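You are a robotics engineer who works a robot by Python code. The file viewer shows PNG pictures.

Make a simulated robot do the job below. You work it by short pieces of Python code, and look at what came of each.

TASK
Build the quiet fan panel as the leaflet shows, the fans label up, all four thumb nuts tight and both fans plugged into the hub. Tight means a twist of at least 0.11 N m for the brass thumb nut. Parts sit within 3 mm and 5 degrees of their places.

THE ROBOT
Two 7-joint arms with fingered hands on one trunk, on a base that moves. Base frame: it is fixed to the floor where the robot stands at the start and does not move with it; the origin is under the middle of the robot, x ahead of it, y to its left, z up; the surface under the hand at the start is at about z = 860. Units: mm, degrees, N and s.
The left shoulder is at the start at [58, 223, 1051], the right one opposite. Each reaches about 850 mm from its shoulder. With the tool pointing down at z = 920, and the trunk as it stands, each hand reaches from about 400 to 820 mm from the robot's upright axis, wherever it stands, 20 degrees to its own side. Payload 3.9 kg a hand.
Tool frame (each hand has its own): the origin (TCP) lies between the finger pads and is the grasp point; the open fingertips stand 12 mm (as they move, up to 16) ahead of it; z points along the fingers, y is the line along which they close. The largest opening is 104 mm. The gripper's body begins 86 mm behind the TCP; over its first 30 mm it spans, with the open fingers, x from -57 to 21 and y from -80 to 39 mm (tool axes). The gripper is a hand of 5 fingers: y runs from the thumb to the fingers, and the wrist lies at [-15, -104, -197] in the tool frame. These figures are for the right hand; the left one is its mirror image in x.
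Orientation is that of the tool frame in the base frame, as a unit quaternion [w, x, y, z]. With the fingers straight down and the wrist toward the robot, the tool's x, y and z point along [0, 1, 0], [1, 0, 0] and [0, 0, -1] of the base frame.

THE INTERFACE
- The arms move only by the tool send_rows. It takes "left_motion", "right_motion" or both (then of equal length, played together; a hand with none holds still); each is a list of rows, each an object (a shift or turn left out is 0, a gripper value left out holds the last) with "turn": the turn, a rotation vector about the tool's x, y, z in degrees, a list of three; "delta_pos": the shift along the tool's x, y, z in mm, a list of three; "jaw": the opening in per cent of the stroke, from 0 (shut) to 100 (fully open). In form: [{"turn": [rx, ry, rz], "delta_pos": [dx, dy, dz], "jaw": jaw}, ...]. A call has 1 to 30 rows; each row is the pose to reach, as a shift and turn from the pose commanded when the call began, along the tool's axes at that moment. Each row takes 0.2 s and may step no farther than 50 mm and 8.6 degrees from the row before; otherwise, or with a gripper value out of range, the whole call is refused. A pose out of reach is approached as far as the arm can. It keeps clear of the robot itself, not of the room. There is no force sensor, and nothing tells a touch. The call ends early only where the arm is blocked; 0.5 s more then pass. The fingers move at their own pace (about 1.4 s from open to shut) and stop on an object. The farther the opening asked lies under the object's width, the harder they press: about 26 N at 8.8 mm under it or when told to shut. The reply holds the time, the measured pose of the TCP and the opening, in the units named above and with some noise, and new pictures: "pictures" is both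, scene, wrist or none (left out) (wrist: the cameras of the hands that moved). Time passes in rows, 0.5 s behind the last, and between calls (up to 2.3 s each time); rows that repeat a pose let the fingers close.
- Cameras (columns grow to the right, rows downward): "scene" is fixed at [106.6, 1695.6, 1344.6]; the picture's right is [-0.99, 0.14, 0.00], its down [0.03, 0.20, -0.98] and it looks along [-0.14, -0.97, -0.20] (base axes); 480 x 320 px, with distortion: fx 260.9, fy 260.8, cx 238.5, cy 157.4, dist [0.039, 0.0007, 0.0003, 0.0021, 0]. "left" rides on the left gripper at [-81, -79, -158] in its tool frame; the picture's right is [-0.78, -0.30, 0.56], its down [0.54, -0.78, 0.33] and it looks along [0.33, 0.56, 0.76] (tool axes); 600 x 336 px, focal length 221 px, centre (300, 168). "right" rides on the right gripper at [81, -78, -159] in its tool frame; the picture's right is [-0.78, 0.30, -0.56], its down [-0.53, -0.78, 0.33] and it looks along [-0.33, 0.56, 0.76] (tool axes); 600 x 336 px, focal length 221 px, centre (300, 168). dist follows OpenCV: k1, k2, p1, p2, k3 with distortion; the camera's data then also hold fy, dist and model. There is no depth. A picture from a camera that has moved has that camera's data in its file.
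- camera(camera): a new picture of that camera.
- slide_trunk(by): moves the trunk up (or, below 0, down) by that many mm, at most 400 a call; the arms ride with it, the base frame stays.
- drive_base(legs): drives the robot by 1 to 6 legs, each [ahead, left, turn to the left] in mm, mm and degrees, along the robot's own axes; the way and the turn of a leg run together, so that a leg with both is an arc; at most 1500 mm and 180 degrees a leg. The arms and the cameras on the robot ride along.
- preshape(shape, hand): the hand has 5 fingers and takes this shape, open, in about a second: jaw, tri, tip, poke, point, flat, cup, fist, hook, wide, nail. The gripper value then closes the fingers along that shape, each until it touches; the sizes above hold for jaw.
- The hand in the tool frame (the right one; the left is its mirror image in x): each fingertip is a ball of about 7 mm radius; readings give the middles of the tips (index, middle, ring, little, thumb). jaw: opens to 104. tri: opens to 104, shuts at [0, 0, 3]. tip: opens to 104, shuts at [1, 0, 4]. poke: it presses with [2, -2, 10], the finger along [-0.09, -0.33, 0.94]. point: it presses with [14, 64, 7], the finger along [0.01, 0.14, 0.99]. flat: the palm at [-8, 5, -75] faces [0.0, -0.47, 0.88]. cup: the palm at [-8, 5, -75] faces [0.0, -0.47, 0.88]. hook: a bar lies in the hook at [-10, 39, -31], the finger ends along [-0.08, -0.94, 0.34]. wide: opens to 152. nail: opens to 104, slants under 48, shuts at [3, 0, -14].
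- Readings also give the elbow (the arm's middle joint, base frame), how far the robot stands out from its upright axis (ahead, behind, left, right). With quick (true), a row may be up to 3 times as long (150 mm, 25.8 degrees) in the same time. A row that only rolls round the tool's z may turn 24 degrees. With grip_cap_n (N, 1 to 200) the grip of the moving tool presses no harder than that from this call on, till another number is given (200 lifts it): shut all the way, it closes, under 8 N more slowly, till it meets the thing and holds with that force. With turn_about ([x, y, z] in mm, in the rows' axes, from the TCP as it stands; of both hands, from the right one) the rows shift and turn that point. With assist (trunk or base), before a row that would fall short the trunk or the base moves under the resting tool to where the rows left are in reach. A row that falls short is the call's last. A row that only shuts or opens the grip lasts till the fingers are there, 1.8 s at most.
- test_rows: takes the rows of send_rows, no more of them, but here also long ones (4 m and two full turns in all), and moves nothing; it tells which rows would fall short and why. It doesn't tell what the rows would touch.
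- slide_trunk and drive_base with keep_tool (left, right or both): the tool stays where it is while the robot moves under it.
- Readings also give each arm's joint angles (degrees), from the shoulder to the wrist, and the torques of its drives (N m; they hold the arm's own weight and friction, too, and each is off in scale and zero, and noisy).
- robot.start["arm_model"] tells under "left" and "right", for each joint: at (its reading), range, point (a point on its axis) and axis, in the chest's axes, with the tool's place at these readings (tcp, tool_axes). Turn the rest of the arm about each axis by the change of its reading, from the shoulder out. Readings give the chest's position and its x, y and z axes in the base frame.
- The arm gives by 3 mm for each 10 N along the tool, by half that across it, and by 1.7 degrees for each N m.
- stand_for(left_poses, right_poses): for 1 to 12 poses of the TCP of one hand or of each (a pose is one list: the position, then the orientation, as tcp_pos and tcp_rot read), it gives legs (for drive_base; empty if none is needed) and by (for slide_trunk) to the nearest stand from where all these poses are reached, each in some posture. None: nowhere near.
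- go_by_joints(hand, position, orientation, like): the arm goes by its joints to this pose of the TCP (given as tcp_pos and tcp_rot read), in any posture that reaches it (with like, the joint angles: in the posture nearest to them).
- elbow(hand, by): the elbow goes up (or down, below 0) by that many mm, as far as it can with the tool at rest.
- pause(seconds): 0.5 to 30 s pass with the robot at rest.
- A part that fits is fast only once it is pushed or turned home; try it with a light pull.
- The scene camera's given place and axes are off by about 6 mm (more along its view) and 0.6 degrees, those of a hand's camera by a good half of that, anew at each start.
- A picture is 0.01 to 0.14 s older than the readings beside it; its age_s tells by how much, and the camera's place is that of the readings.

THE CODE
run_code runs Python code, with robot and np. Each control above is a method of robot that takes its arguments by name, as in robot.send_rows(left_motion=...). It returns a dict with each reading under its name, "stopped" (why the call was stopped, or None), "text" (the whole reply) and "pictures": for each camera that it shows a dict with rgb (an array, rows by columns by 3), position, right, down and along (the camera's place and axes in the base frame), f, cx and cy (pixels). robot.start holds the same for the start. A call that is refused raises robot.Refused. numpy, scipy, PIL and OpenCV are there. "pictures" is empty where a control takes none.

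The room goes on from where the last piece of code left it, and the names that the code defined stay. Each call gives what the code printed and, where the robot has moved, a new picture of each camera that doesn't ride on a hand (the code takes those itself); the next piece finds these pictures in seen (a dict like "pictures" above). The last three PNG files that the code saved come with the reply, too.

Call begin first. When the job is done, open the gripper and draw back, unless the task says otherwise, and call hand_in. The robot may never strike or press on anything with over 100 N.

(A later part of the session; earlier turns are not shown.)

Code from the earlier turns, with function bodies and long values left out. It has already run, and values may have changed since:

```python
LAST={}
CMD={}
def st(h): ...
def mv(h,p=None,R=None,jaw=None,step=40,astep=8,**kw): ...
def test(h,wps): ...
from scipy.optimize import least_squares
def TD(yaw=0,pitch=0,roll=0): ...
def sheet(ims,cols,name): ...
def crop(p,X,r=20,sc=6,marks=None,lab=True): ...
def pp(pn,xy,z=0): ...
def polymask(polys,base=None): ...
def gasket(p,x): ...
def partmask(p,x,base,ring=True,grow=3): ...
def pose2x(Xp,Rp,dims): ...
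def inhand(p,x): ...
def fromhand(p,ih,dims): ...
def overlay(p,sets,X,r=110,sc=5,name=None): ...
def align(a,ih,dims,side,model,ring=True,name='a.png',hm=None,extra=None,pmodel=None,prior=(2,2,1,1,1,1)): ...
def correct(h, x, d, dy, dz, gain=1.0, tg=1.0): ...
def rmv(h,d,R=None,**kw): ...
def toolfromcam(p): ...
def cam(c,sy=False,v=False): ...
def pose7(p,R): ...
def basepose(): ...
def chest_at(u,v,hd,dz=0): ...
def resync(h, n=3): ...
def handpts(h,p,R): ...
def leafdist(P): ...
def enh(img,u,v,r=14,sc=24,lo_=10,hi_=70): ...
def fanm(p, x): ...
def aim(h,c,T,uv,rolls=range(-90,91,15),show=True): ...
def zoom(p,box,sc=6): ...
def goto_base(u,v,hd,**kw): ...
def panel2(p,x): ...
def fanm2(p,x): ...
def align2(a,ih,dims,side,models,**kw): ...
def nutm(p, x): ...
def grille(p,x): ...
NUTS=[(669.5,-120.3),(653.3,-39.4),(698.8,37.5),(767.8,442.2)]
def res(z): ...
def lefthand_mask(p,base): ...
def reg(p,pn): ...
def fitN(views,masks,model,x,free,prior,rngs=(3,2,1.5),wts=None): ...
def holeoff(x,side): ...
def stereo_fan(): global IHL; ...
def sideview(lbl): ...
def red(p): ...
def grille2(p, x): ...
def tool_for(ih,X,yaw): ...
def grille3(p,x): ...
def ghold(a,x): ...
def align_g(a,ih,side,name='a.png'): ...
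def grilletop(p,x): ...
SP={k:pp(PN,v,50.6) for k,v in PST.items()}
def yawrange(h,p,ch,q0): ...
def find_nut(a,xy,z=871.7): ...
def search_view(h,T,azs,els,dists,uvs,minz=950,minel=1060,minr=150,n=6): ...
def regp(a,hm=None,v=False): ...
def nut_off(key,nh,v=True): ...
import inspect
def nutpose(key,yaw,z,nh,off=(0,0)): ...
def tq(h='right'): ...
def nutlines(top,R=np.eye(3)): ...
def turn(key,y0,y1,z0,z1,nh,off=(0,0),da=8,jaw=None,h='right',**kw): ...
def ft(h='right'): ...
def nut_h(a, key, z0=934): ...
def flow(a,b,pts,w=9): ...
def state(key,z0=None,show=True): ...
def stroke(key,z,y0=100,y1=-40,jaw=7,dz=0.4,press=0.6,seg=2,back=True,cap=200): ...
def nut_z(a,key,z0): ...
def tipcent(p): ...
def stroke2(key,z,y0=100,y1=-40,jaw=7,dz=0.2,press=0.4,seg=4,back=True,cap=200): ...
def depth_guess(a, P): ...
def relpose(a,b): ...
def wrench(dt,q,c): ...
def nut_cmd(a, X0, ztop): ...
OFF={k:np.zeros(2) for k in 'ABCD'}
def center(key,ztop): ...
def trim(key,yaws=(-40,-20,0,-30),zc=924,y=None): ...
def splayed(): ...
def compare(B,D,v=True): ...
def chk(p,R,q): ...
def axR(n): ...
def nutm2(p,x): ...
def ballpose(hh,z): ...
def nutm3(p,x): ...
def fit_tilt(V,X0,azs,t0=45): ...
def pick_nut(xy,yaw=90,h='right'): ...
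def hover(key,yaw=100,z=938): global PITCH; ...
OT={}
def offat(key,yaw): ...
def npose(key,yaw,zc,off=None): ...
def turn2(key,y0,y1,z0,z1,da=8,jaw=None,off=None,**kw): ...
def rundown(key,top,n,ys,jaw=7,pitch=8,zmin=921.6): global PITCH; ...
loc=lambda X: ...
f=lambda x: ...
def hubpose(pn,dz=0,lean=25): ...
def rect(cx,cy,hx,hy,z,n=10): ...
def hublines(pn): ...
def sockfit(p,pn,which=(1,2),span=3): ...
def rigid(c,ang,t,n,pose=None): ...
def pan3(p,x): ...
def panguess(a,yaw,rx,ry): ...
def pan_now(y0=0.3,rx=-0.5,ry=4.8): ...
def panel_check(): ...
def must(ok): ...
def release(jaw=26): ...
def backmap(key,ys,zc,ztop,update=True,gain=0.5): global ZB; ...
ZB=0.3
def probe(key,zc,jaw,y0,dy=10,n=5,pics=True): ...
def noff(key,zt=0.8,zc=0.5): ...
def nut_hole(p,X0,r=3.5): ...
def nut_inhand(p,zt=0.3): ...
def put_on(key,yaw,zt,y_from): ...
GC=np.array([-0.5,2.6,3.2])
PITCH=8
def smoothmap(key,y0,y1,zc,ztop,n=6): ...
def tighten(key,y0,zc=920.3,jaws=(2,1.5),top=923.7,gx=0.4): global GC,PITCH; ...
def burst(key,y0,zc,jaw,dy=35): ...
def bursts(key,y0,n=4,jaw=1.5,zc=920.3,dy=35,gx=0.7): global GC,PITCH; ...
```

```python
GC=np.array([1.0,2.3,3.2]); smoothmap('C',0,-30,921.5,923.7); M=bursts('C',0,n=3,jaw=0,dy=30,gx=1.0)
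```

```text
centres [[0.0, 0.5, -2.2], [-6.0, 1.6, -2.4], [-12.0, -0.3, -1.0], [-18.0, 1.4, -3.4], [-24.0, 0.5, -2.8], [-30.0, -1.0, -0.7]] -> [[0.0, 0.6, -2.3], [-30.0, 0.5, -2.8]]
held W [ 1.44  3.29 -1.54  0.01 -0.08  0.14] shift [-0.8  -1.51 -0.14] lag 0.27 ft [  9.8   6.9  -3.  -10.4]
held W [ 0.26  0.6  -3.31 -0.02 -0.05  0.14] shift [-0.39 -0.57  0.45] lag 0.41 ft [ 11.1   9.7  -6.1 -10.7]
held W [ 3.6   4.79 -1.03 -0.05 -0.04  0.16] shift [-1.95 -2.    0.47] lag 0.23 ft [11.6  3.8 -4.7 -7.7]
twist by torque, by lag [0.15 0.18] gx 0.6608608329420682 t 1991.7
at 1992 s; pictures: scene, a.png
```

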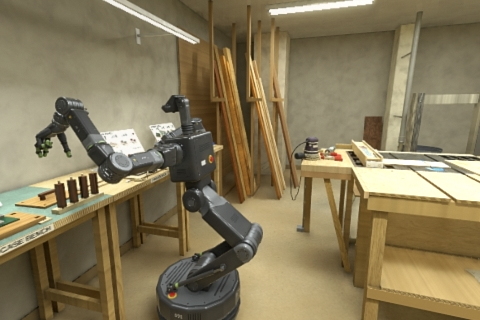

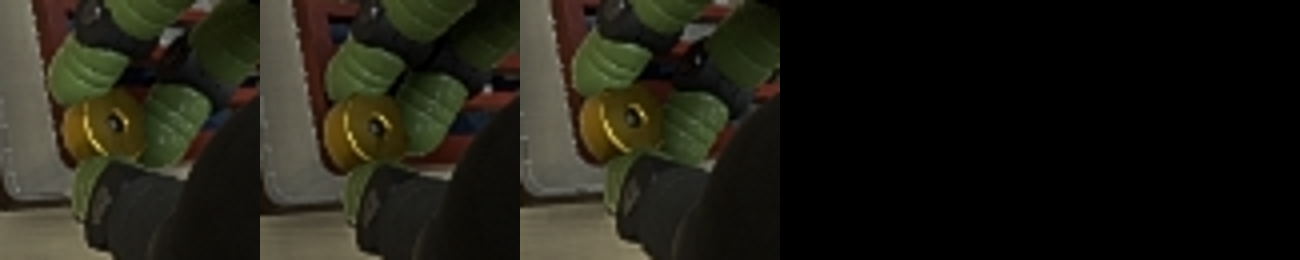

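```python
must(rmv('right',[0,0,45],step=10,verbose=False)); PITCH=0; GC=np.array([-0.8,2.8,3.2])
must(mv('right',[600,40,975],TD(85),verbose=False)); print(leafdist(np.array([[x,y,z] for x,y,z in [(-58,0,-60),(-58,50,-60),(-58,-60,-129),(-58,39,-129),(-17,35,11),(-15,-104,-197)]])@TD(85).T+[698.8,37.5,872]))
a,b=pick_nut(NUTS[2],yaw=85); print(nut_inhand(b,1.0))
```

```text
[ 39.39  39.86  72.75  73.68  47.46 143.21]
nut [699.    37.36 871.  ] [699.12  37.33 871.  ] off [array([ -1.48,  -0.48, -34.45]), array([ -1.48,  -0.48, -34.45])]
height error -0.25470746803182465
13.7 [ 8.9 11.9  3.1 -8.8 11.2  2.9  1.1 -9.8  1.3]
pic 782 tool [697.05  34.55 870.38] -cmd [ 0.36 -1.02 -1.18] [-0.19  0.15 -0.27]
pic 783 tool [698.47  34.99 894.81] -cmd [ 1.78 -0.58 -0.75] [-0.24  0.09 -0.22]
[  8.2  11.9   3.2  -8.8  11.2   2.9   0.2 -11.3   1.3]
(array([-0.64,  4.63,  1.  ]), (np.float64(295.4897879647942), np.float64(207.19740413483436)))
at 2003 s; pictures: scene, a.png
```

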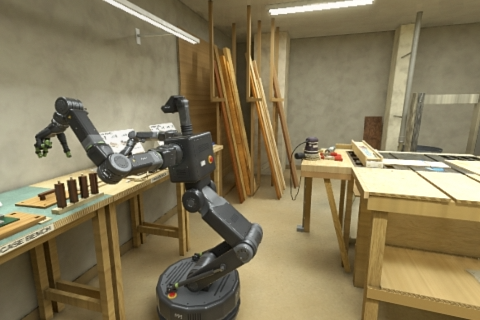

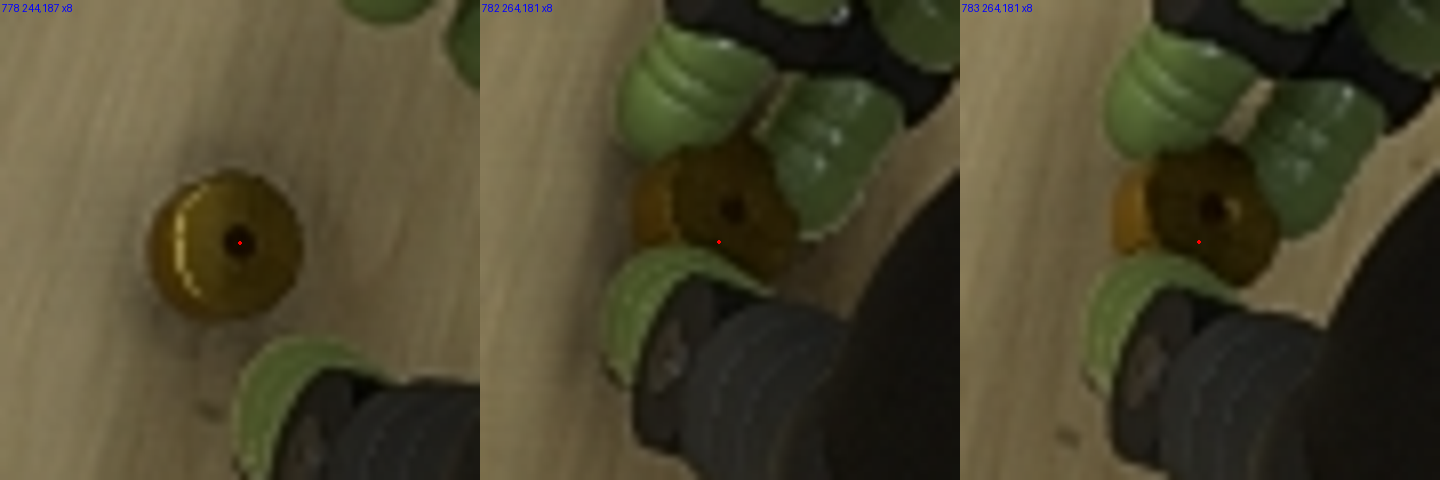

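```python
GC=np.array([-0.5,4.4,3.2]); must(rmv('right',[0,0,64],step=20,verbose=False))
OFF['D']=np.array([-0.5,0.5]); OT['D']=[[0,-0.5,.5],[100,-0.5,.5]]; hover('D',100,938.5); a,d1=noff('D',0.6,0)
turn2('D',100,50,938.5-GC[2],938.5-GC[2]); b,d2=noff('D',0.6,0)
turn2('D',50,-10,938.5-GC[2],938.5-GC[2]); c,d3=noff('D',0.6,0)
sheet([overlay(p,nutlines(p['tool'][0]+p['tool'][1]@nut_inhand(p,0.6)[0])+[(SP['D'][None],(0,0,255))],SP['D'],25,9) for p in (a,b,c)],3,'a.png')
OT['D']=[[y,-0.5-0.85*d[0],0.5-0.85*d[1]] for y,d in ((100,d1),(50,d2),(-10,d3))]; print(OT['D'])
```

```text
pic 784 cmdz 938.5 ih [-0.95  3.58] nut-tip [ 0.57 -0.58  4.47] corrected [ 0.55 -0.62  4.54] tool-cmd [ 0.47 -0.34 -0.11] ft [  8.3  10.8   3.   -8.8  11.2   2.9   0.  -12.2   1.8]
pic 785 cmdz 938.5 ih [-1.08  3.4 ] nut-tip [-1.23 -0.52  4.49] corrected [-1.27 -0.52  4.56] tool-cmd [-0.53  0.12 -0.1 ] ft [  9.   12.4   2.7  -9.1  11.6   2.1   1.3 -11.2   1.9]
pic 786 cmdz 938.5 ih [-1.11  3.37] nut-tip [-2.4   1.08  4.4 ] corrected [-2.46  1.17  4.55] tool-cmd [-0.79  1.01 -0.22] ft [  8.4  10.8   2.5  -9.3  12.    3.2   0.6 -11.7   1.6]
[[100, np.float64(-0.9639971585470961), np.float64(1.0264224094058259)], [50, np.float64(0.5823137693023008), np.float64(0.9443297122227517)], [-10, np.float64(1.5906142654856357), np.float64(-0.49124732143192085)]]
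at 2012 s; pictures: scene, a.png
```

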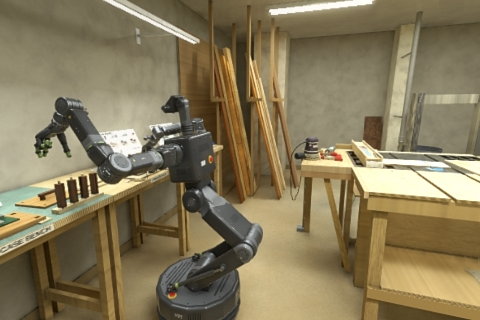

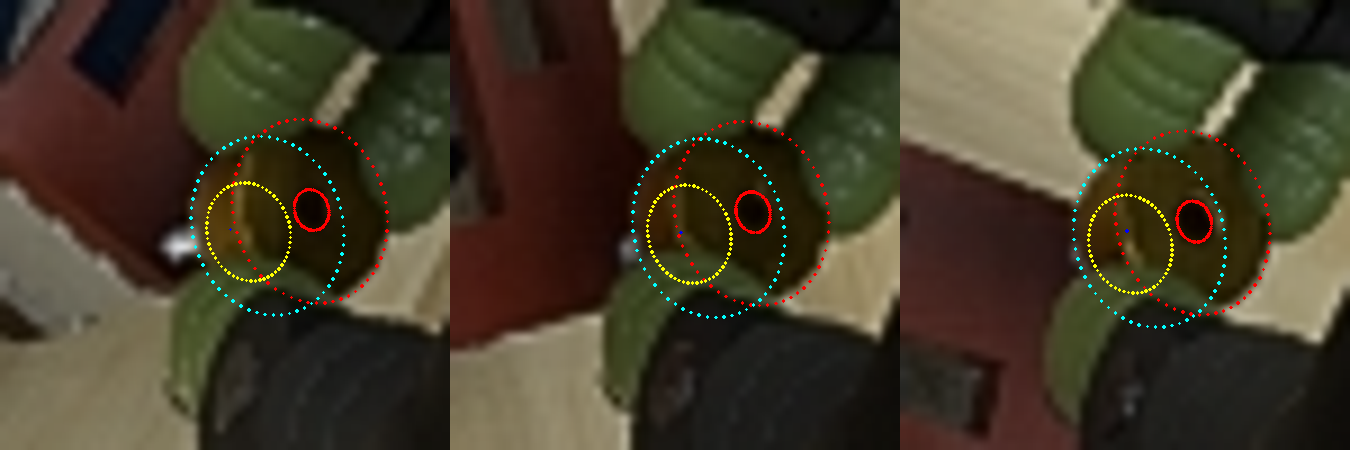

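```python
print(put_on('D',100,0.6,-10))
```

```text
pic 787 cmdz 937.1 ih [-1.11  3.27] nut-tip [-0.27 -0.74  3.71] corrected [-0.27 -0.74  3.7 ] tool-cmd [-0.12 -0.76  0.5 ] ft [  8.4  10.8   2.5  -9.3  12.    3.2   0.6 -11.7   1.6]
pic 788 cmdz 937.8 ih [-1.08  3.35] nut-tip [-0.04 -0.25  3.64] corrected [-0.25 -0.53  4.17] tool-cmd [-0.03 -0.86 -0.26] ft [  8.4  10.8   2.5  -9.3  12.    3.2   0.6 -11.7   1.6]
pic 789 cmdz 937.1 ih [-1.12  3.31] nut-tip [0.79 0.65 2.4 ] corrected [0.45 0.18 3.31] tool-cmd [ 0.58 -0.29 -0.81] ft [  8.4  10.8   2.5  -9.3  12.    3.2   0.6 -11.7   1.6]
pic 790 cmdz 934.3 ih [-1.06  3.27] nut-tip [0.16 0.03 0.05] corrected [-0.06 -0.28  0.65] tool-cmd [ 0.01 -0.86 -0.36] ft [  8.4  10.8   2.5  -9.3  12.    3.2   0.6 -11.7   1.6]
pic 791 cmdz 932.3 ih [-0.9   3.01] nut-tip [ 0.24  0.09 -2.32] corrected [-0.09 -0.36 -1.46] tool-cmd [ 0.2  -0.52 -0.72] ft [  9.1  10.8   2.6  -8.4  12.4   2.1   0.6 -11.7   1.6]
pic 792 cmdz 930.3 ih [-0.65  3.27] nut-tip [ 0.1   0.53 -4.51] corrected [-0.28  0.   -3.52] tool-cmd [ 0.35 -0.29 -0.92] ft [  9.1  10.8   2.6  -8.4  12.4   2.1   0.6 -11.7   1.6]
True
at 2019 s; pictures: scene, a.png
```

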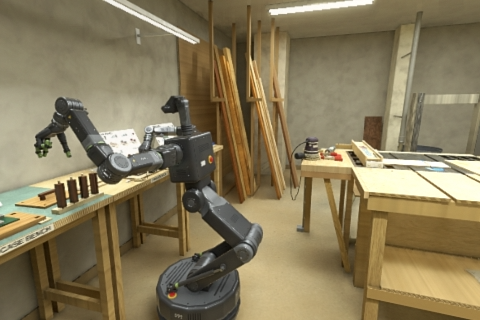

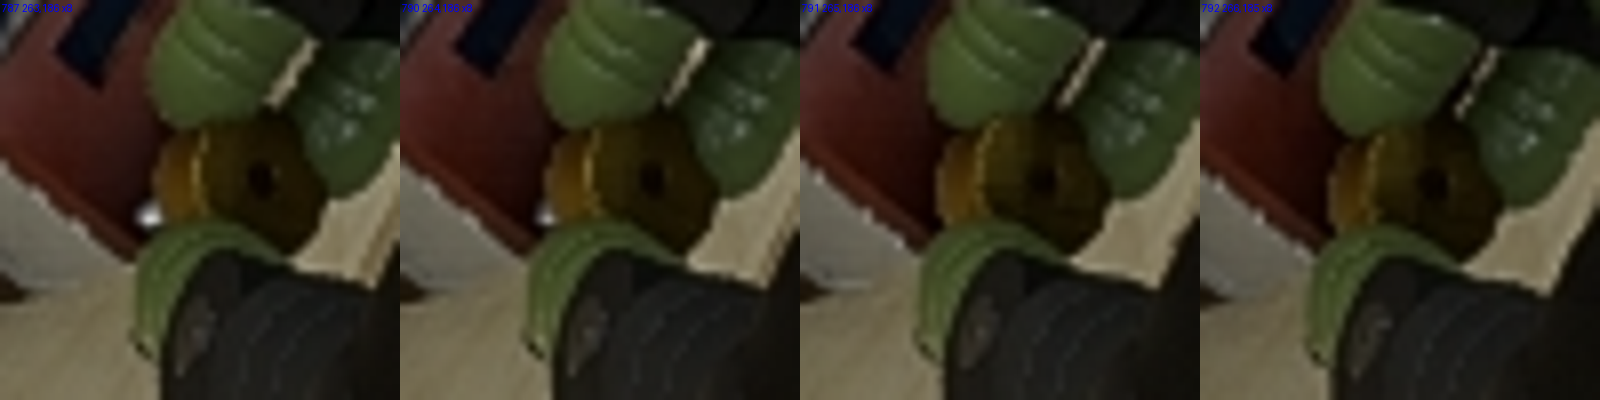

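```python
for z in (928.5,926.7):
    must(mv('right',*npose('D',100,z-GC[2]),step=1,verbose=False)); a,d=noff('D',0.6,-0.4)
must(turn2('D',100,-30,926.7-GC[2],926.5-GC[2])); a,d=noff('D',0.6,-0.4)
release(); ZB=-0.3; GC=np.array([-0.5,3.3,3.2]); h,a=backmap('D',(-30,20,70,110),924.8,926.3,gain=0.8)
top=rundown('D',h,3,(-30,20,70,110),pitch=2,zmin=922.7); print(top)
```

```text
pic 793 cmdz 928.5 ih [-0.67  3.15] nut-tip [ 0.34  0.52 -5.81] corrected [ 0.34  0.51 -5.8 ] tool-cmd [ 0.55 -0.19 -0.41] ft [  9.1  10.8   2.6  -8.4  12.4   2.1   0.6 -11.7   1.6]
pic 794 cmdz 926.7 ih [-1.03  2.95] nut-tip [ 0.54  0.12 -7.29] corrected [ 0.62  0.24 -7.5 ] tool-cmd [ 0.36 -0.45 -0.1 ] ft [  9.1  10.8   2.6  -8.4  12.4   2.1   0.6 -11.7   1.6]
pic 795 cmdz 926.5 ih [-2.62  2.47] nut-tip [-1.17 -1.2  -7.92] corrected [-1.18 -1.14 -7.83] tool-cmd [-0.39 -0.72 -0.53] ft [  9.1  10.8   2.6  -9.   12.5   2.8  -0.1 -10.8   1.3]
centres [[-30.0, 0.9, -1.4], [20.0, 0.9, 0.2], [70.0, 0.5, 0.8], [110.0, -0.7, 1.0]] heights [926.4 926.6 926.8 926.6] Z [-0.6 -0.2 -1.4 -1.1] ZB -0.46 t 2032.6
ft [ 11.   12.1   0.  -11.8] [ 10.2  12.1  -1.6 -13.2] [ 10.1  12.1  -1.6 -13.2]
centres [[-30.0, 0.2, -1.2], [20.0, -0.0, 0.0], [70.0, -1.0, 0.3], [110.0, -2.4, 0.7]] heights [926.3 926.4 926.  926.3] Z [-0.5 -0.5 -0.3 -0.6] ZB -0.47 t 2047.2
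ft [ 10.6  12.3  -0.6 -12. ] [ 10.6  12.4  -1.3 -11.8] [ 13.1   9.7  -1.3 -11.8]
centres [[-30.0, 0.5, -0.3], [20.0, 1.0, 1.1], [70.0, -0.1, 1.2], [110.0, -0.1, 0.2]] heights [925.8 926.  925.9 926.1] Z [-0.5 -0.6 -0.4 -1.6] ZB -0.56 t 2062.4
ft [ 11.3  12.9   0.2 -11.4] [ 11.3  14.   -0.5 -12. ] [ 10.7  13.2  -0.2 -10.4]
centres [[-30.0, 0.2, -2.3], [20.0, -0.6, -0.1], [70.0, -0.5, -0.2], [110.0, -1.4, -0.4]] heights [925.6 925.6 925.4 925.8] Z [-1.5 -0.4 -1.3 -1.2] ZB -0.72 t 2077.3
925.6812551039911
at 2077 s; pictures: scene, a.png
```

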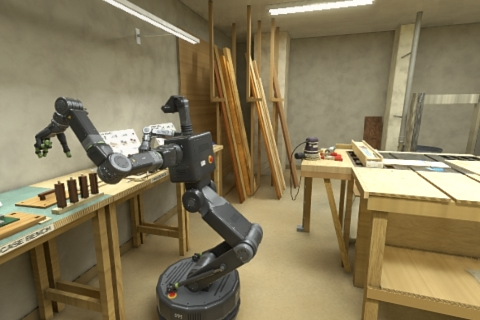

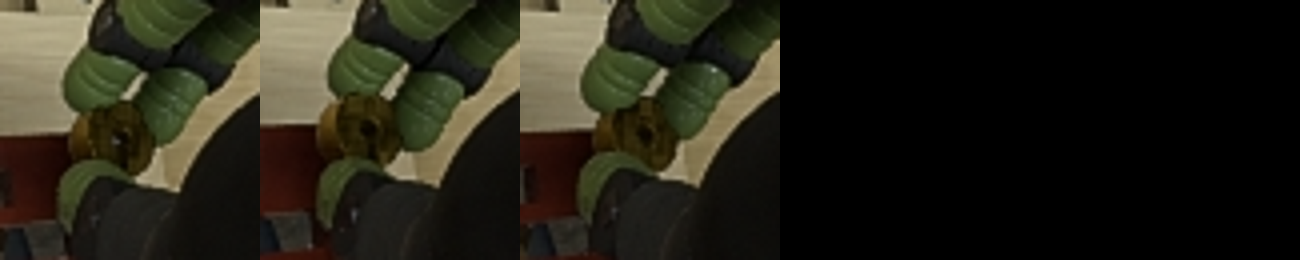

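```python
PITCH=8; must(mv('right',*npose('D',110,928),verbose=False)); print(chk(*npose('D',127,922),None)[1]); print(test('right',[(*npose('D',127,924),None)])[:300])
backmap('D',(127,85,45),924.5,925.7,gain=0.7); backmap('D',(45,85,127),924.5,925.7); st('right')
top=rundown('D',925.6,11,(45,85,127)); print(top)
```

```text
e 0.1 hand 107 arm 194 q [  96.   39.  -82.   52.  128. -111. -104.] elbow [ 363. -171. 1079.]
every row is in reach
right fingertips at the last pose, as now bent (base frame): [[493.0, -248.0, 925.0], [511.0, -244.0, 925.0], [533.0, -275.0, 980.0], [545.0, -274.0, 986.0], [510.0, -287.0, 921.0]]
centres [[127.0, -1.8, -0.7], [85.0, -0.5, 0.5], [45.0, 0.5, 0.4]] heights [925.6 925.5] Z [-1.7 -1.2 -0.8] ZB -0.86 t 2082.0
centres [[45.0, 0.8, 0.5], [85.0, -1.2, -0.4], [127.0, -1.8, -1.0]] heights [925.5 925.4] Z [-0.8 -0.  -0.3] ZB -0.72 t 2085.5
right t 2085.5 pos [570.51 -27.58 927.  ] err [ 0.19  0.19 -0.21] aerr [-0.15 -0.27  0.08] gap 29.5 q [97.8, 39.3, -84.5, 53.3, 130.2, -109.7, -103.8]
ft [ 11.9  12.6   1.2 -11.2] [ 10.3  13.   -0.3 -10.4] [ 11.1  13.1   0.6 -11.2]
centres [[45.0, 1.0, 1.0], [85.0, 0.5, 1.0], [127.0, -0.8, 0.5]] heights [925.6 925.5] Z [-0.9 -1.3 -0.8] ZB -0.80 t 2097.1
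ft [ 11.9  14.5   1.  -12.1] [ 12.1  14.3   0.2 -10.7] [ 12.6  12.8   0.1 -11.3]
centres [[45.0, 0.7, 1.3], [85.0, -0.3, 0.8], [127.0, -0.7, 0.2]] heights [925.  925.1] Z [ 0.1  0.2 -0.6] ZB -0.58 t 2108.9
ft [ 11.6  12.9   1.5 -12.3] [ 11.2  12.9  -1.5 -12.8] [ 10.7  12.3   0.3 -12.5]
centres [[45.0, 1.2, 0.3], [85.0, -0.1, 1.1], [127.0, -1.1, 0.7]] heights [925.2 924.8] Z [-0.3 -1.7 -1.8] ZB -0.80 t 2120.4
ft [ 12.   13.2  -0.3 -11.4] [ 11.7  13.9  -2.2 -12.9] [ 12.3  13.4   0.3 -11.7]
centres [[45.0, 1.4, 1.6], [85.0, 0.2, 1.1], [127.0, -1.0, 0.5]] heights [925.1 924.7] Z [-1.4 -1.  -1. ] ZB -0.89 t 2131.9
ft [ 10.5  13.2   1.  -10.8] [ 10.5  12.6  -0.2 -11.2] [ 10.5  12.3  -0.2 -11.8]
centres [[45.0, 0.7, 1.4], [85.0, -0.3, 1.2], [127.0, -1.0, 0.8]] heights [924.8 924.9] Z [-1.  -1.2 -1.5] ZB -1.00 t 2143.8
ft [ 12.1  12.8   0.9 -12.6] [ 10.9  12.9  -1.3 -12. ] [ 10.9  12.9   1.  -12.4]
centres [[45.0, 1.2, 1.3], [85.0, -0.0, 1.1], [127.0, -0.7, -0.1]] heights [924.6 924.7] Z [-1.4 -0.  -1. ] ZB -0.95 t 2155.6
ft [ 11.2  12.7   1.8 -12.3] [ 11.2  12.7   0.1 -12. ] [ 11.2  12.7   0.1 -12. ]
centres [[45.0, 1.7, 0.9], [85.0, 0.2, 0.7], [127.0, -0.9, -0.3]] heights [924.7 924.7] Z [-1.4 -1.1 -1. ] ZB -1.01 t 2167.6
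ft [10.7 12.4  1.7 -9.7] [ 10.5  13.9   0.  -11.9] [ 11.8  13.9   0.  -11.9]
centres [[45.0, 0.9, 0.7], [85.0, 0.7, 0.4], [127.0, -0.9, -1.0]] heights [924.5 924.6] Z [-1.3 -0.8 -0. ] ZB -0.92 t 2179.0
ft [  9.9  14.1   1.1 -10.6] [ 10.   14.1  -0.2 -12. ] [ 10.9  12.8  -1.  -12.7]
centres [[45.0, 1.6, 0.3], [85.0, 0.4, 2.0], [127.0, -0.8, 0.1]] heights [924.2 924. ] Z [-1.4 -2.6 -1.5] ZB -1.19 t 2193.7
ft [ 11.1  14.5   0.6 -12.2] [ 10.9  13.8   0.6 -12.2] [ 10.9  13.8  -1.  -11.4]
centres [[45.0, 1.3, 0.5], [85.0, 0.2, -0.2], [127.0, -0.4, -0.5]] heights [924.2 923.9] Z [-0.7 -1.6 -1. ] ZB -1.16 t 2205.0
ft [ 10.4  13.4   1.5 -11. ] [ 11.3  13.2  -1.4 -11.4] [ 11.8  12.9   0.4 -10.7]
centres [[45.0, 2.1, 0.5], [85.0, -0.1, 0.8], [127.0, -0.5, -0.7]] heights [924.2 924. ] Z [-1.4 -1.4 -1.7] ZB -1.26 t 2216.8
923.9916745897008
at 2217 s; pictures: scene, a.png
```

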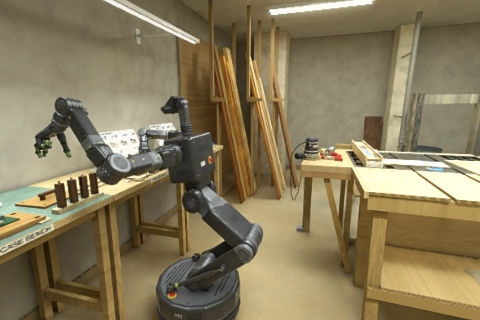

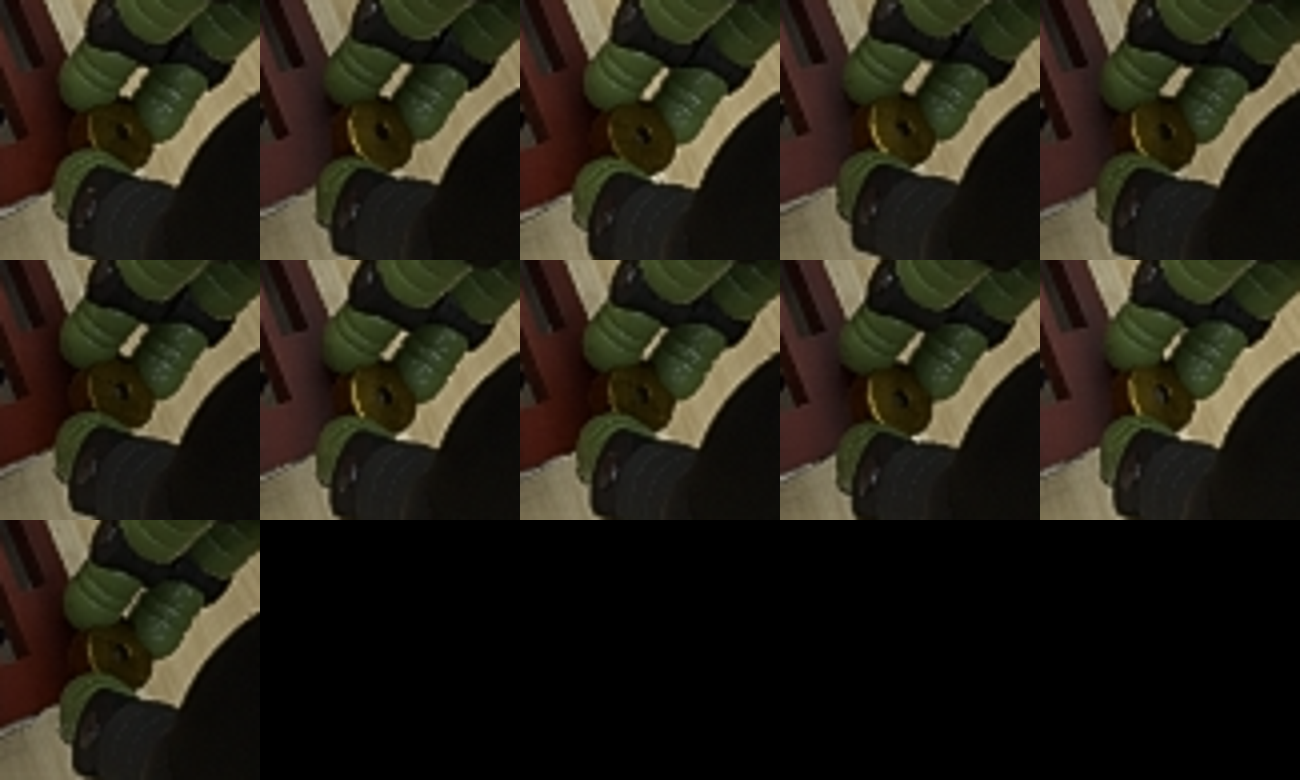

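```python
top=rundown('D',924.0,1,(45,85,127),jaw=6)
exec(inspect.getsource(bursts).replace("GC=np.array([gx,2.3,3.2])","GC=np.array([gx,3.1,3.2])").replace("GC[0]+=np.clip(-0.12*(W[0]-1),-0.6,0.6)","GC[0]+=np.clip(-0.08*(W[0]),-0.4,0.4)"))
GC=np.array([0.7,3.1,3.2]); PITCH=10; smoothmap('D',125,90,922.5,923.9); M=bursts('D',125,n=5)
```

```text
ft [ 12.2  13.4   1.3 -10.7] [ 10.   13.4  -1.5 -11.7] [ 10.   13.4   0.5 -12.3]
centres [[45.0, 1.9, 0.4], [85.0, -0.2, 0.1], [127.0, -0.7, -0.5]] heights [923.8 924. ] Z [-1.8 -0.9 -1. ] ZB -1.25 t 2228.2
centres [[125.0, -1.4, -0.4], [118.0, 0.1, -0.1], [111.0, 0.6, 1.1], [104.0, 0.2, 0.8], [97.0, 0.3, 0.5], [90.0, 0.8, 0.4]] -> [[125.0, -0.0, -0.2], [90.0, 0.6, 0.6]]
slipped [ 13.2  11.2   4.9 -10.1   0.9   0.1  -7.3  -5.    0.4]
slipped [13.2  9.1  4.2 -9.9  4.9  4.  -8.8  0.2 -0.8]
held W [-1.56  2.69 -1.2   0.01 -0.05  0.26] shift [ 1.43 -1.83  0.22] lag 0.30 ft [11.2 10.5 -3.6 -9. ]
held W [-2.17  1.21  0.56 -0.03  0.01  0.02] shift [ 0.13 -0.72 -0.17] lag 0.12 ft [ 11.4  10.1  -3.9 -10.3]
slip W [ 4.11 -1.45 -0.44  0.05  0.01 -0.07] shift [-3.23  0.13  0.29] lag 0.07 ft [11.2  0.9 -7.3 -5. ]
slip W [ 6.75 -4.6  -0.53  0.02 -0.01 -0.07] shift [-2.86  1.46 -0.1 ] lag 0.19 ft [ 9.1  4.9 -8.8  0.2]
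held W [ 4.37  2.11 -0.4  -0.03  0.01 -0.04] shift [-3.51 -1.27  0.83] lag -0.06 ft [ 9.8  3.6 -3.8 -7.8]
twist by torque, by lag [0.08 0.07] gx -0.009235737511317843 t 2287.2
at 2287 s; pictures: scene, a.png
```

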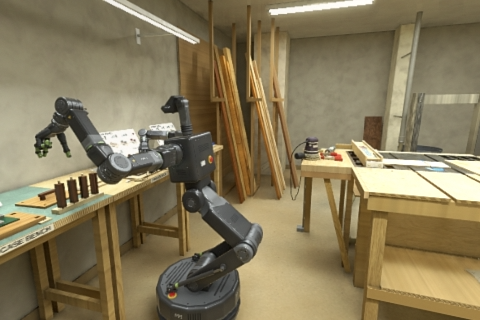

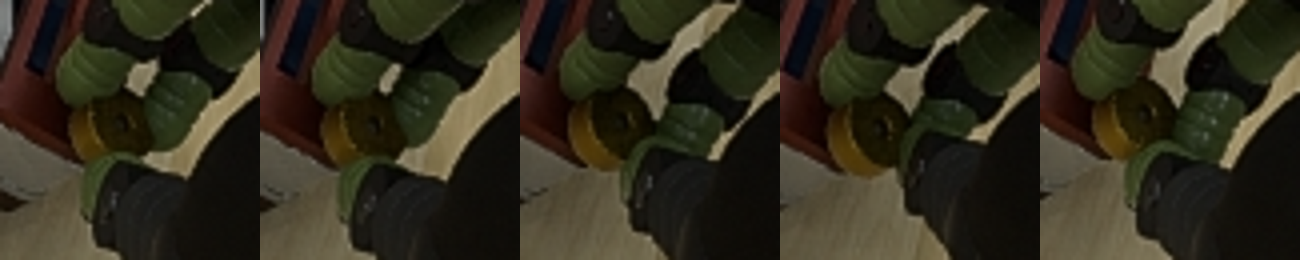

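```python
GC=np.array([-0.2,3.1,3.2]); smoothmap('D',125,90,922.5,923.9); M=bursts('D',125,n=4,gx=-0.2,jaw=2)
```

```text
centres [[125.0, -2.9, 0.6], [118.0, -1.9, 0.4], [111.0, -1.9, -0.0], [104.0, -1.9, 0.6], [97.0, -1.6, 1.4], [90.0, -1.2, 0.1]] -> [[125.0, -2.5, 0.5], [90.0, -1.3, 0.2]]
held W [ 2.02 -1.52 -0.78 -0.04  0.04 -0.06] shift [-1.48  0.44  0.62] lag 0.26 ft [ 12.1   9.5  -3.9 -10.4]
held W [ 4.55 -1.35 -2.8  -0.03 -0.02  0.05] shift [-1.66  0.85  0.02] lag -0.01 ft [ 12.3  10.1  -4.6 -11.1]
held W [ 1.67  0.97 -1.01 -0.04  0.06 -0.1 ] shift [-0.87 -0.69  0.42] lag 0.29 ft [12.3 11.7 -2.3 -9.9]
held W [ 2.35  1.49 -2.26 -0.01  0.02  0.07] shift [-0.97 -0.73  0.82] lag 0.28 ft [ 12.2  10.1  -3.2 -10.5]
twist by torque, by lag [-0.01  0.12] gx -1.0546379593921422 t 2331.4
at 2331 s; pictures: scene, a.png
```

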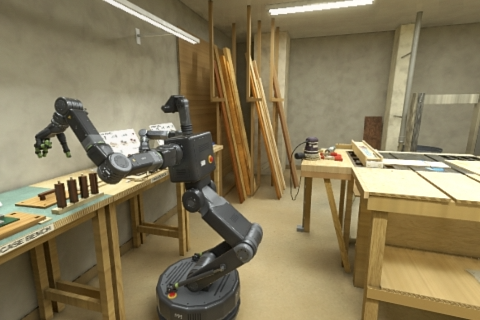

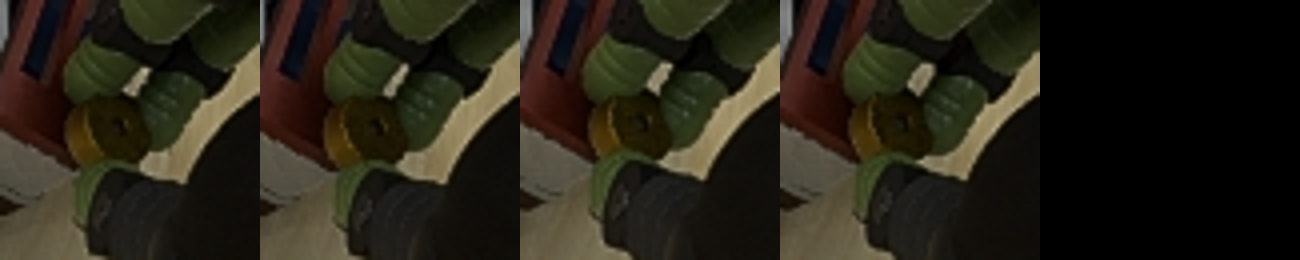

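```python
def probes(key,y0,jaws,gx,zc=920.3,top=923.9,n=4,gy=3.1):
    global GC,PITCH
    GC=np.array([gx,gy,3.2]); PITCH=10; smoothmap(key,y0,y0-10*n,922,top); M=[]; DS=[]
    for j in jaws:
        B=probe(key,zc-ZB,None,y0,n=n); D=probe(key,zc-ZB,j,y0,n=n); M+=compare(B,D)[1:]; DS+=D
        if len(D)<n: break
    print('all',np.mean(M,0),len(M)); sheet([zoom(d['pic'],(265,175,330,240),4) for d in DS],n,'a.png'); return M
M=probes('D',125,(2,1.5,1.5),-0.9)
```

```text
centres [[125.0, -2.9, 1.0], [117.0, -2.2, 0.5], [109.0, -1.2, 0.5], [101.0, -1.5, 1.2], [93.0, -1.5, 1.0], [85.0, -1.6, 0.2]] -> [[125.0, -2.4, 0.8], [85.0, -1.4, 0.5]]
115 W [-0.97  0.69  0.35 -0.07  0.06 -0.19] shift [0.34 0.08 0.29] turn [ 0.06 -0.05  0.1 ] ft [  9.   10.8   3.   -8.5  13.8   3.4  -0.7 -12.1   2.8]
105 W [-0.91  0.7  -1.05  0.04  0.02  0.05] shift [ 0.46 -0.18  0.67] turn [ 0.11 -0.04  0.16] ft [  9.   10.8   3.   -8.5  13.8   3.4  -3.3 -10.4   1.7]
95 W [ 1.33  4.83  0.36  0.01 -0.   -0.06] shift [-1.58 -1.47  0.87] turn [-0.08 -0.44  0.26] ft [ 10.4  11.1   2.7 -12.2   9.8   2.2  -1.4  -9.5   0.9]
85 W [ 5.33  1.97 -1.98 -0.01 -0.    0.04] shift [-2.62 -0.85  1.44] turn [-0.06 -0.45  0.01] ft [11.5 12.9  3.1 -8.7 11.5  3.3 -2.4 -8.7  1. ]
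twist by torque, by lag [ 0.01 -0.11]
115 W [-3.63  3.64 -1.99  0.02 -0.02  0.05] shift [ 1.68 -0.36  0.3 ] turn [ 0.2  -0.36  0.13] ft [  6.7   8.6   3.   -6.7  13.2   4.   -0.9 -11.8   2.5]
105 W [-2.69  1.69 -0.71 -0.02 -0.04  0.04] shift [ 2.43 -0.97  0.56] turn [ 0.25  0.25 -0.14] ft [  8.6   7.3   2.5  -9.6  14.    3.9  -3.8 -11.3   1.8]
95 W [-3.77  2.75 -2.05 -0.03 -0.03  0.08] shift [ 3.05 -1.87 -0.48] turn [-0.06  0.24 -0.09] ft [  8.3   6.6   1.4  -9.2  14.5   3.3  -3.5 -10.    0.7]
85 W [-4.79  3.53 -2.96 -0.   -0.04  0.22] shift [ 1.49 -0.46  0.33] turn [ 0.01  0.02 -0.11] ft [  7.5   5.8   1.5  -9.4  15.3   3.7  -3.5 -10.    0.7]
twist by torque, by lag [0.11 0.08]
slipped [10.1  4.5  2.9 -6.7 10.3  3.5  4.7  2.5 -2. ]
115 W [-1.21  1.87 -0.47 -0.01  0.01 -0.07] shift [ 1.09 -0.9  -0.17] turn [ 0.44  0.01 -0.37] ft [  8.6   7.6   3.   -8.4  12.3   4.   -1.8 -11.7   1.8]
105 W [-11.78  -7.37  -0.03   0.06  -0.01   0.18] shift [2.98 2.46 0.23] turn [-0.47  0.25 -0.42] ft [10.1  4.5  2.9 -6.7 10.3  3.5  4.7  2.5 -2. ]
twist by torque, by lag [0.18 0.27]
all [0.08 0.02] 7
at 2380 s; pictures: scene, a.png
```

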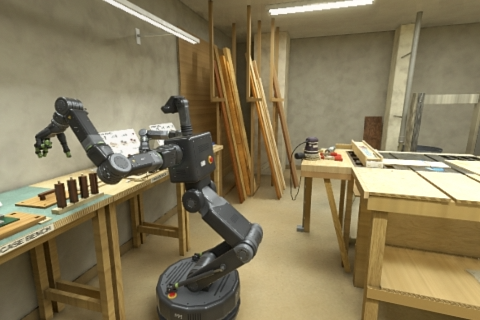

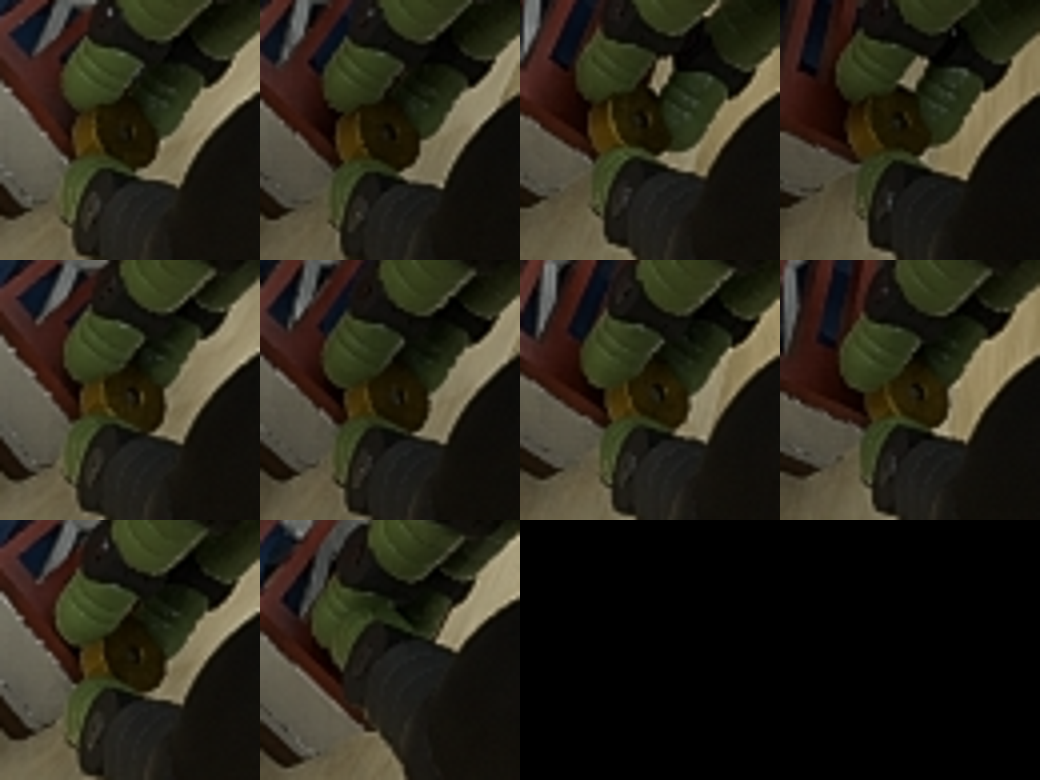

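```python
PITCH=10; must(mv('right',*npose('D',125,930),verbose=False)); y=125; PITCH=0; must(mv('right',*npose('D',125,930),verbose=False)); ims=[]
for y1 in (85,60,30,0,-30):
    must(turn2('D',y,y1,927,927)); y=y1; a=cam('right'); q=regp(a); print(y,'reg-cmd',q['tool'][0]-CMD['right'][0],'raw',a['tool'][0]-CMD['right'][0],'nut z %.2f'%nut_z(q,'D',923.8)); ims.append(crop(q,SP['D'],20,8))
sheet(ims,5,'a.png')
```

```text
85 reg-cmd [-0.1  -0.72 -1.35] raw [ 0.83  0.57 -2.87] nut z 923.53
60 reg-cmd [-0.93 -0.33 -0.5 ] raw [0.42 0.69 0.07] nut z 923.67
30 reg-cmd [-0.75  0.31  0.1 ] raw [ 0.61  0.19 -0.37] nut z 924.36
0 reg-cmd [-0.08  0.55  0.25] raw [ 1.63  0.54 -0.12] nut z 924.38
-30 reg-cmd [-0.97  1.39 -1.06] raw [ 0.29  0.97 -0.9 ] nut z 923.86
at 2388 s; pictures: scene, a.png
```

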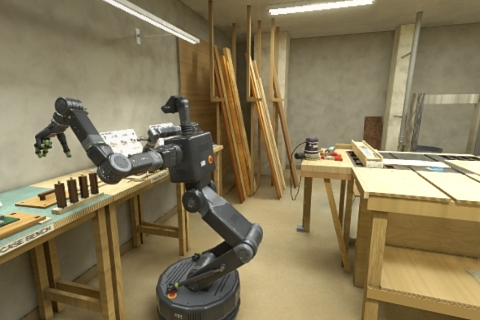

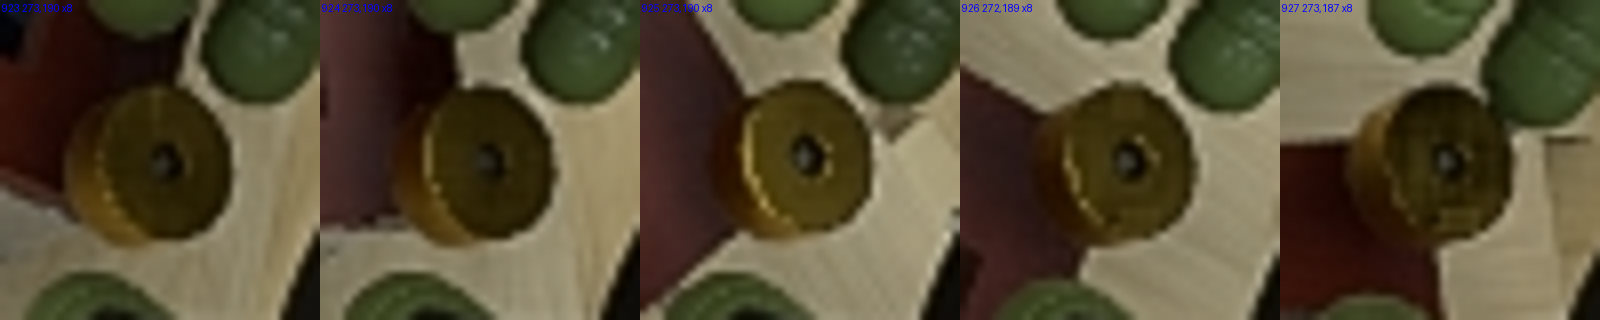

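```python
ZB=-0.5
def bursts(key,y0,n=4,jaw=1.5,zc=920.3,dy=35,gx=0.3,gy=3.1,top=923.8):
    global GC,PITCH
    GC=np.array([gx,gy,3.2]); PITCH=10; Bs=[];Ds=[]
    for i in range(n):
        # baseline stroke, also used for centring
        must(mv('right',*npose(key,y0,zc-ZB),verbose=False)); E=[]
        a=cam('right'); E.append(nut_cmd(a,SP[key][:2]+offat(key,y0),top-ZB)[:2]-SP[key][:2]-offat(key,y0))
        b=burst(key,y0,zc-ZB,None,dy); Bs.append(b)
        a=cam('right'); E.append(nut_cmd(a,SP[key][:2]+offat(key,y0),top-ZB)[:2]-SP[key][:2]-offat(key,y0))
        e=0.7*np.clip(np.mean(E,0),-2,2); OT[key]=[[t[0],t[1]+e[0],t[2]+e[1]] for t in OT[key]]
        d=burst(key,y0,zc-ZB,jaw,dy); d['e']=e; Ds.append(d)
    tb=np.mean([b['tq'] for b in Bs],0); M=[]
    for d in Ds:
        W=wrench(d['tq']-tb,d['q'],GC); X=np.mean([relpose(b['pic'],d['pic'])[0] for b in Bs],0); R=TD(d['y'],PITCH)
        print('slip' if d['slip'] else 'held','W',W,'shift',R.T@X[:3],'lag %.2f'%X[5],'ft',d['ft'][[1,4,6,7]],'e',d['e'])
        if not d['slip']: M.append([W[5],X[5]/1.7])
    print('baseline scatter',np.round([wrench(b['tq']-tb,b['q'],GC)[5] for b in Bs],2))
    print('twist by torque, by lag',np.mean(M,0) if M else None,'t',LAST['time_s'])
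    sheet([zoom(d['pic'],(265,175,330,240),4) for d in Ds],5,'a.png'); return M
must(turn2('D',-30,130,927,927)); PITCH=10; GC=np.array([0.1,3.1,3.2]); must(mv('right',*npose('D',130,925),verbose=False))
smoothmap('D',130,95,922,923.8); M=bursts('D',130,n=5,gx=0.1)
```

```text
centres [[130.0, -1.4, 0.1], [123.0, -0.9, 1.3], [116.0, -0.3, 2.0], [109.0, -0.5, 1.3], [102.0, -0.6, 1.4], [95.0, -0.1, 1.2]] -> [[130.0, -1.2, 1.3], [95.0, -0.1, 1.3]]
slipped [ 13.8  13.5   3.6 -11.2  -0.3  -1.7  -1.9  -7.    0.9]
slip W [ 5.59  5.61  1.43  0.05  0.04 -0.13] shift [-1.74 -2.81 -0.34] lag -0.15 ft [13.5 -0.3 -1.9 -7. ] e [-0.15 -0.42]
held W [ 2.25  2.3   1.08 -0.07 -0.   -0.06] shift [-0.94 -0.98 -0.23] lag -0.09 ft [ 8.6 10.7 -4.  -9.3] e [-0.89 -0.32]
held W [-0.88  2.4   0.61 -0.02  0.01 -0.  ] shift [ 1.62 -0.56  0.02] lag -0.02 ft [ 9.7  9.7 -5.  -9.9] e [-0.02 -0.05]
held W [ 0.32 -1.95 -0.54  0.03  0.06  0.05] shift [ 0.22  1.11 -0.19] lag 0.03 ft [  7.8  11.7  -4.9 -12.3] e [0.21 0.33]
held W [-0.49  0.94 -0.27 -0.03  0.01  0.01] shift [ 1.1 -0.5  0.1] lag 0.16 ft [ 11.   10.4  -5.4 -10.3] e [-0.18 -0.65]
baseline scatter [-0.05  0.01  0.12  0.1  -0.17]
twist by torque, by lag [-0.    0.01] t 2457.4
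at 2457 s; pictures: scene, a.png
```

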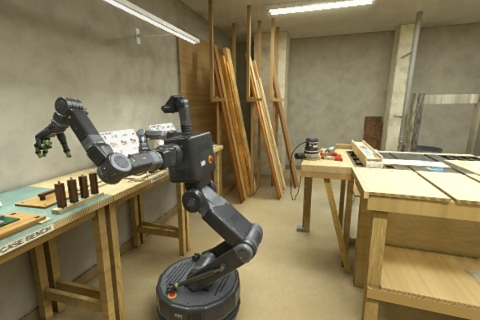

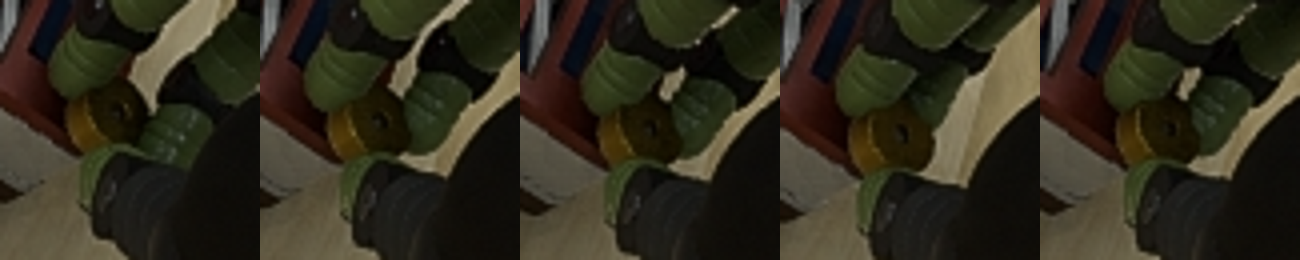

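```python
src=inspect.getsource(bursts).replace("top=923.8):","top=923.8,pitch=10):").replace("PITCH=10;","PITCH=pitch;"); exec(src)
must(mv('right',*npose('D',130,928),verbose=False)); PITCH=0; must(mv('right',*npose('D',130,928),verbose=False)); must(turn2('D',130,10,928,928))
OT['D']=[[10,0.8,0.3],[-30,0.8,-0.6]]; GC=np.array([-0.3,3.1,3.2]); smoothmap('D',10,-25,923,923.8)
M=bursts('D',10,n=5,jaw=3,zc=920.8,gx=-0.3,pitch=0)
```

```text
centres [[10.0, 1.2, 0.2], [3.0, 1.0, -0.3], [-4.0, 1.1, -0.9], [-11.0, 1.1, -1.2], [-18.0, 0.8, -0.8], [-25.0, 0.8, -1.5]] -> [[10.0, 1.2, -0.0], [-25.0, 0.8, -1.5]]
slipped [ 9.  13.   3.5 -9.1  3.7  1.2 -7.4 -5.9  1.5]
slipped [  7.9   2.3  -0.2 -10.   16.4   4.2  -5.8 -17.6   2.7]
held W [-1.01 -2.54  1.38 -0.05 -0.01  0.2 ] shift [ 0.29  0.36 -1.15] lag 0.11 ft [  8.6  12.9  -3.5 -10.1] e [-0.16  0.5 ]
slip W [ 7.13 -3.73  0.86 -0.01 -0.01  0.14] shift [-4.18  2.41  1.08] lag -0.08 ft [13.   3.7 -7.4 -5.9] e [ 0.15 -0.96]
held W [-3.8  -1.32  2.14  0.01  0.01  0.14] shift [ 2.29  0.59 -1.11] lag 0.15 ft [  7.8  13.9   0.7 -11.3] e [0.82 1.16]
held W [-0.15 -1.68  4.03  0.02  0.    0.34] shift [ 0.78  1.2  -1.54] lag 0.44 ft [  9.   13.8  -3.  -12.1] e [-0.09 -0.85]
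slip W [-9.42  5.86 -0.1  -0.02 -0.02  0.38] shift [ 4.14 -2.36 -0.07] lag 1.12 ft [  2.3  16.4  -5.8 -17.6] e [-1.28 -0.35]
baseline scatter [ 0.04  0.09 -0.18 -0.15  0.19]
twist by torque, by lag [0.23 0.14] t 2536.9
at 2537 s; pictures: scene, a.png
```

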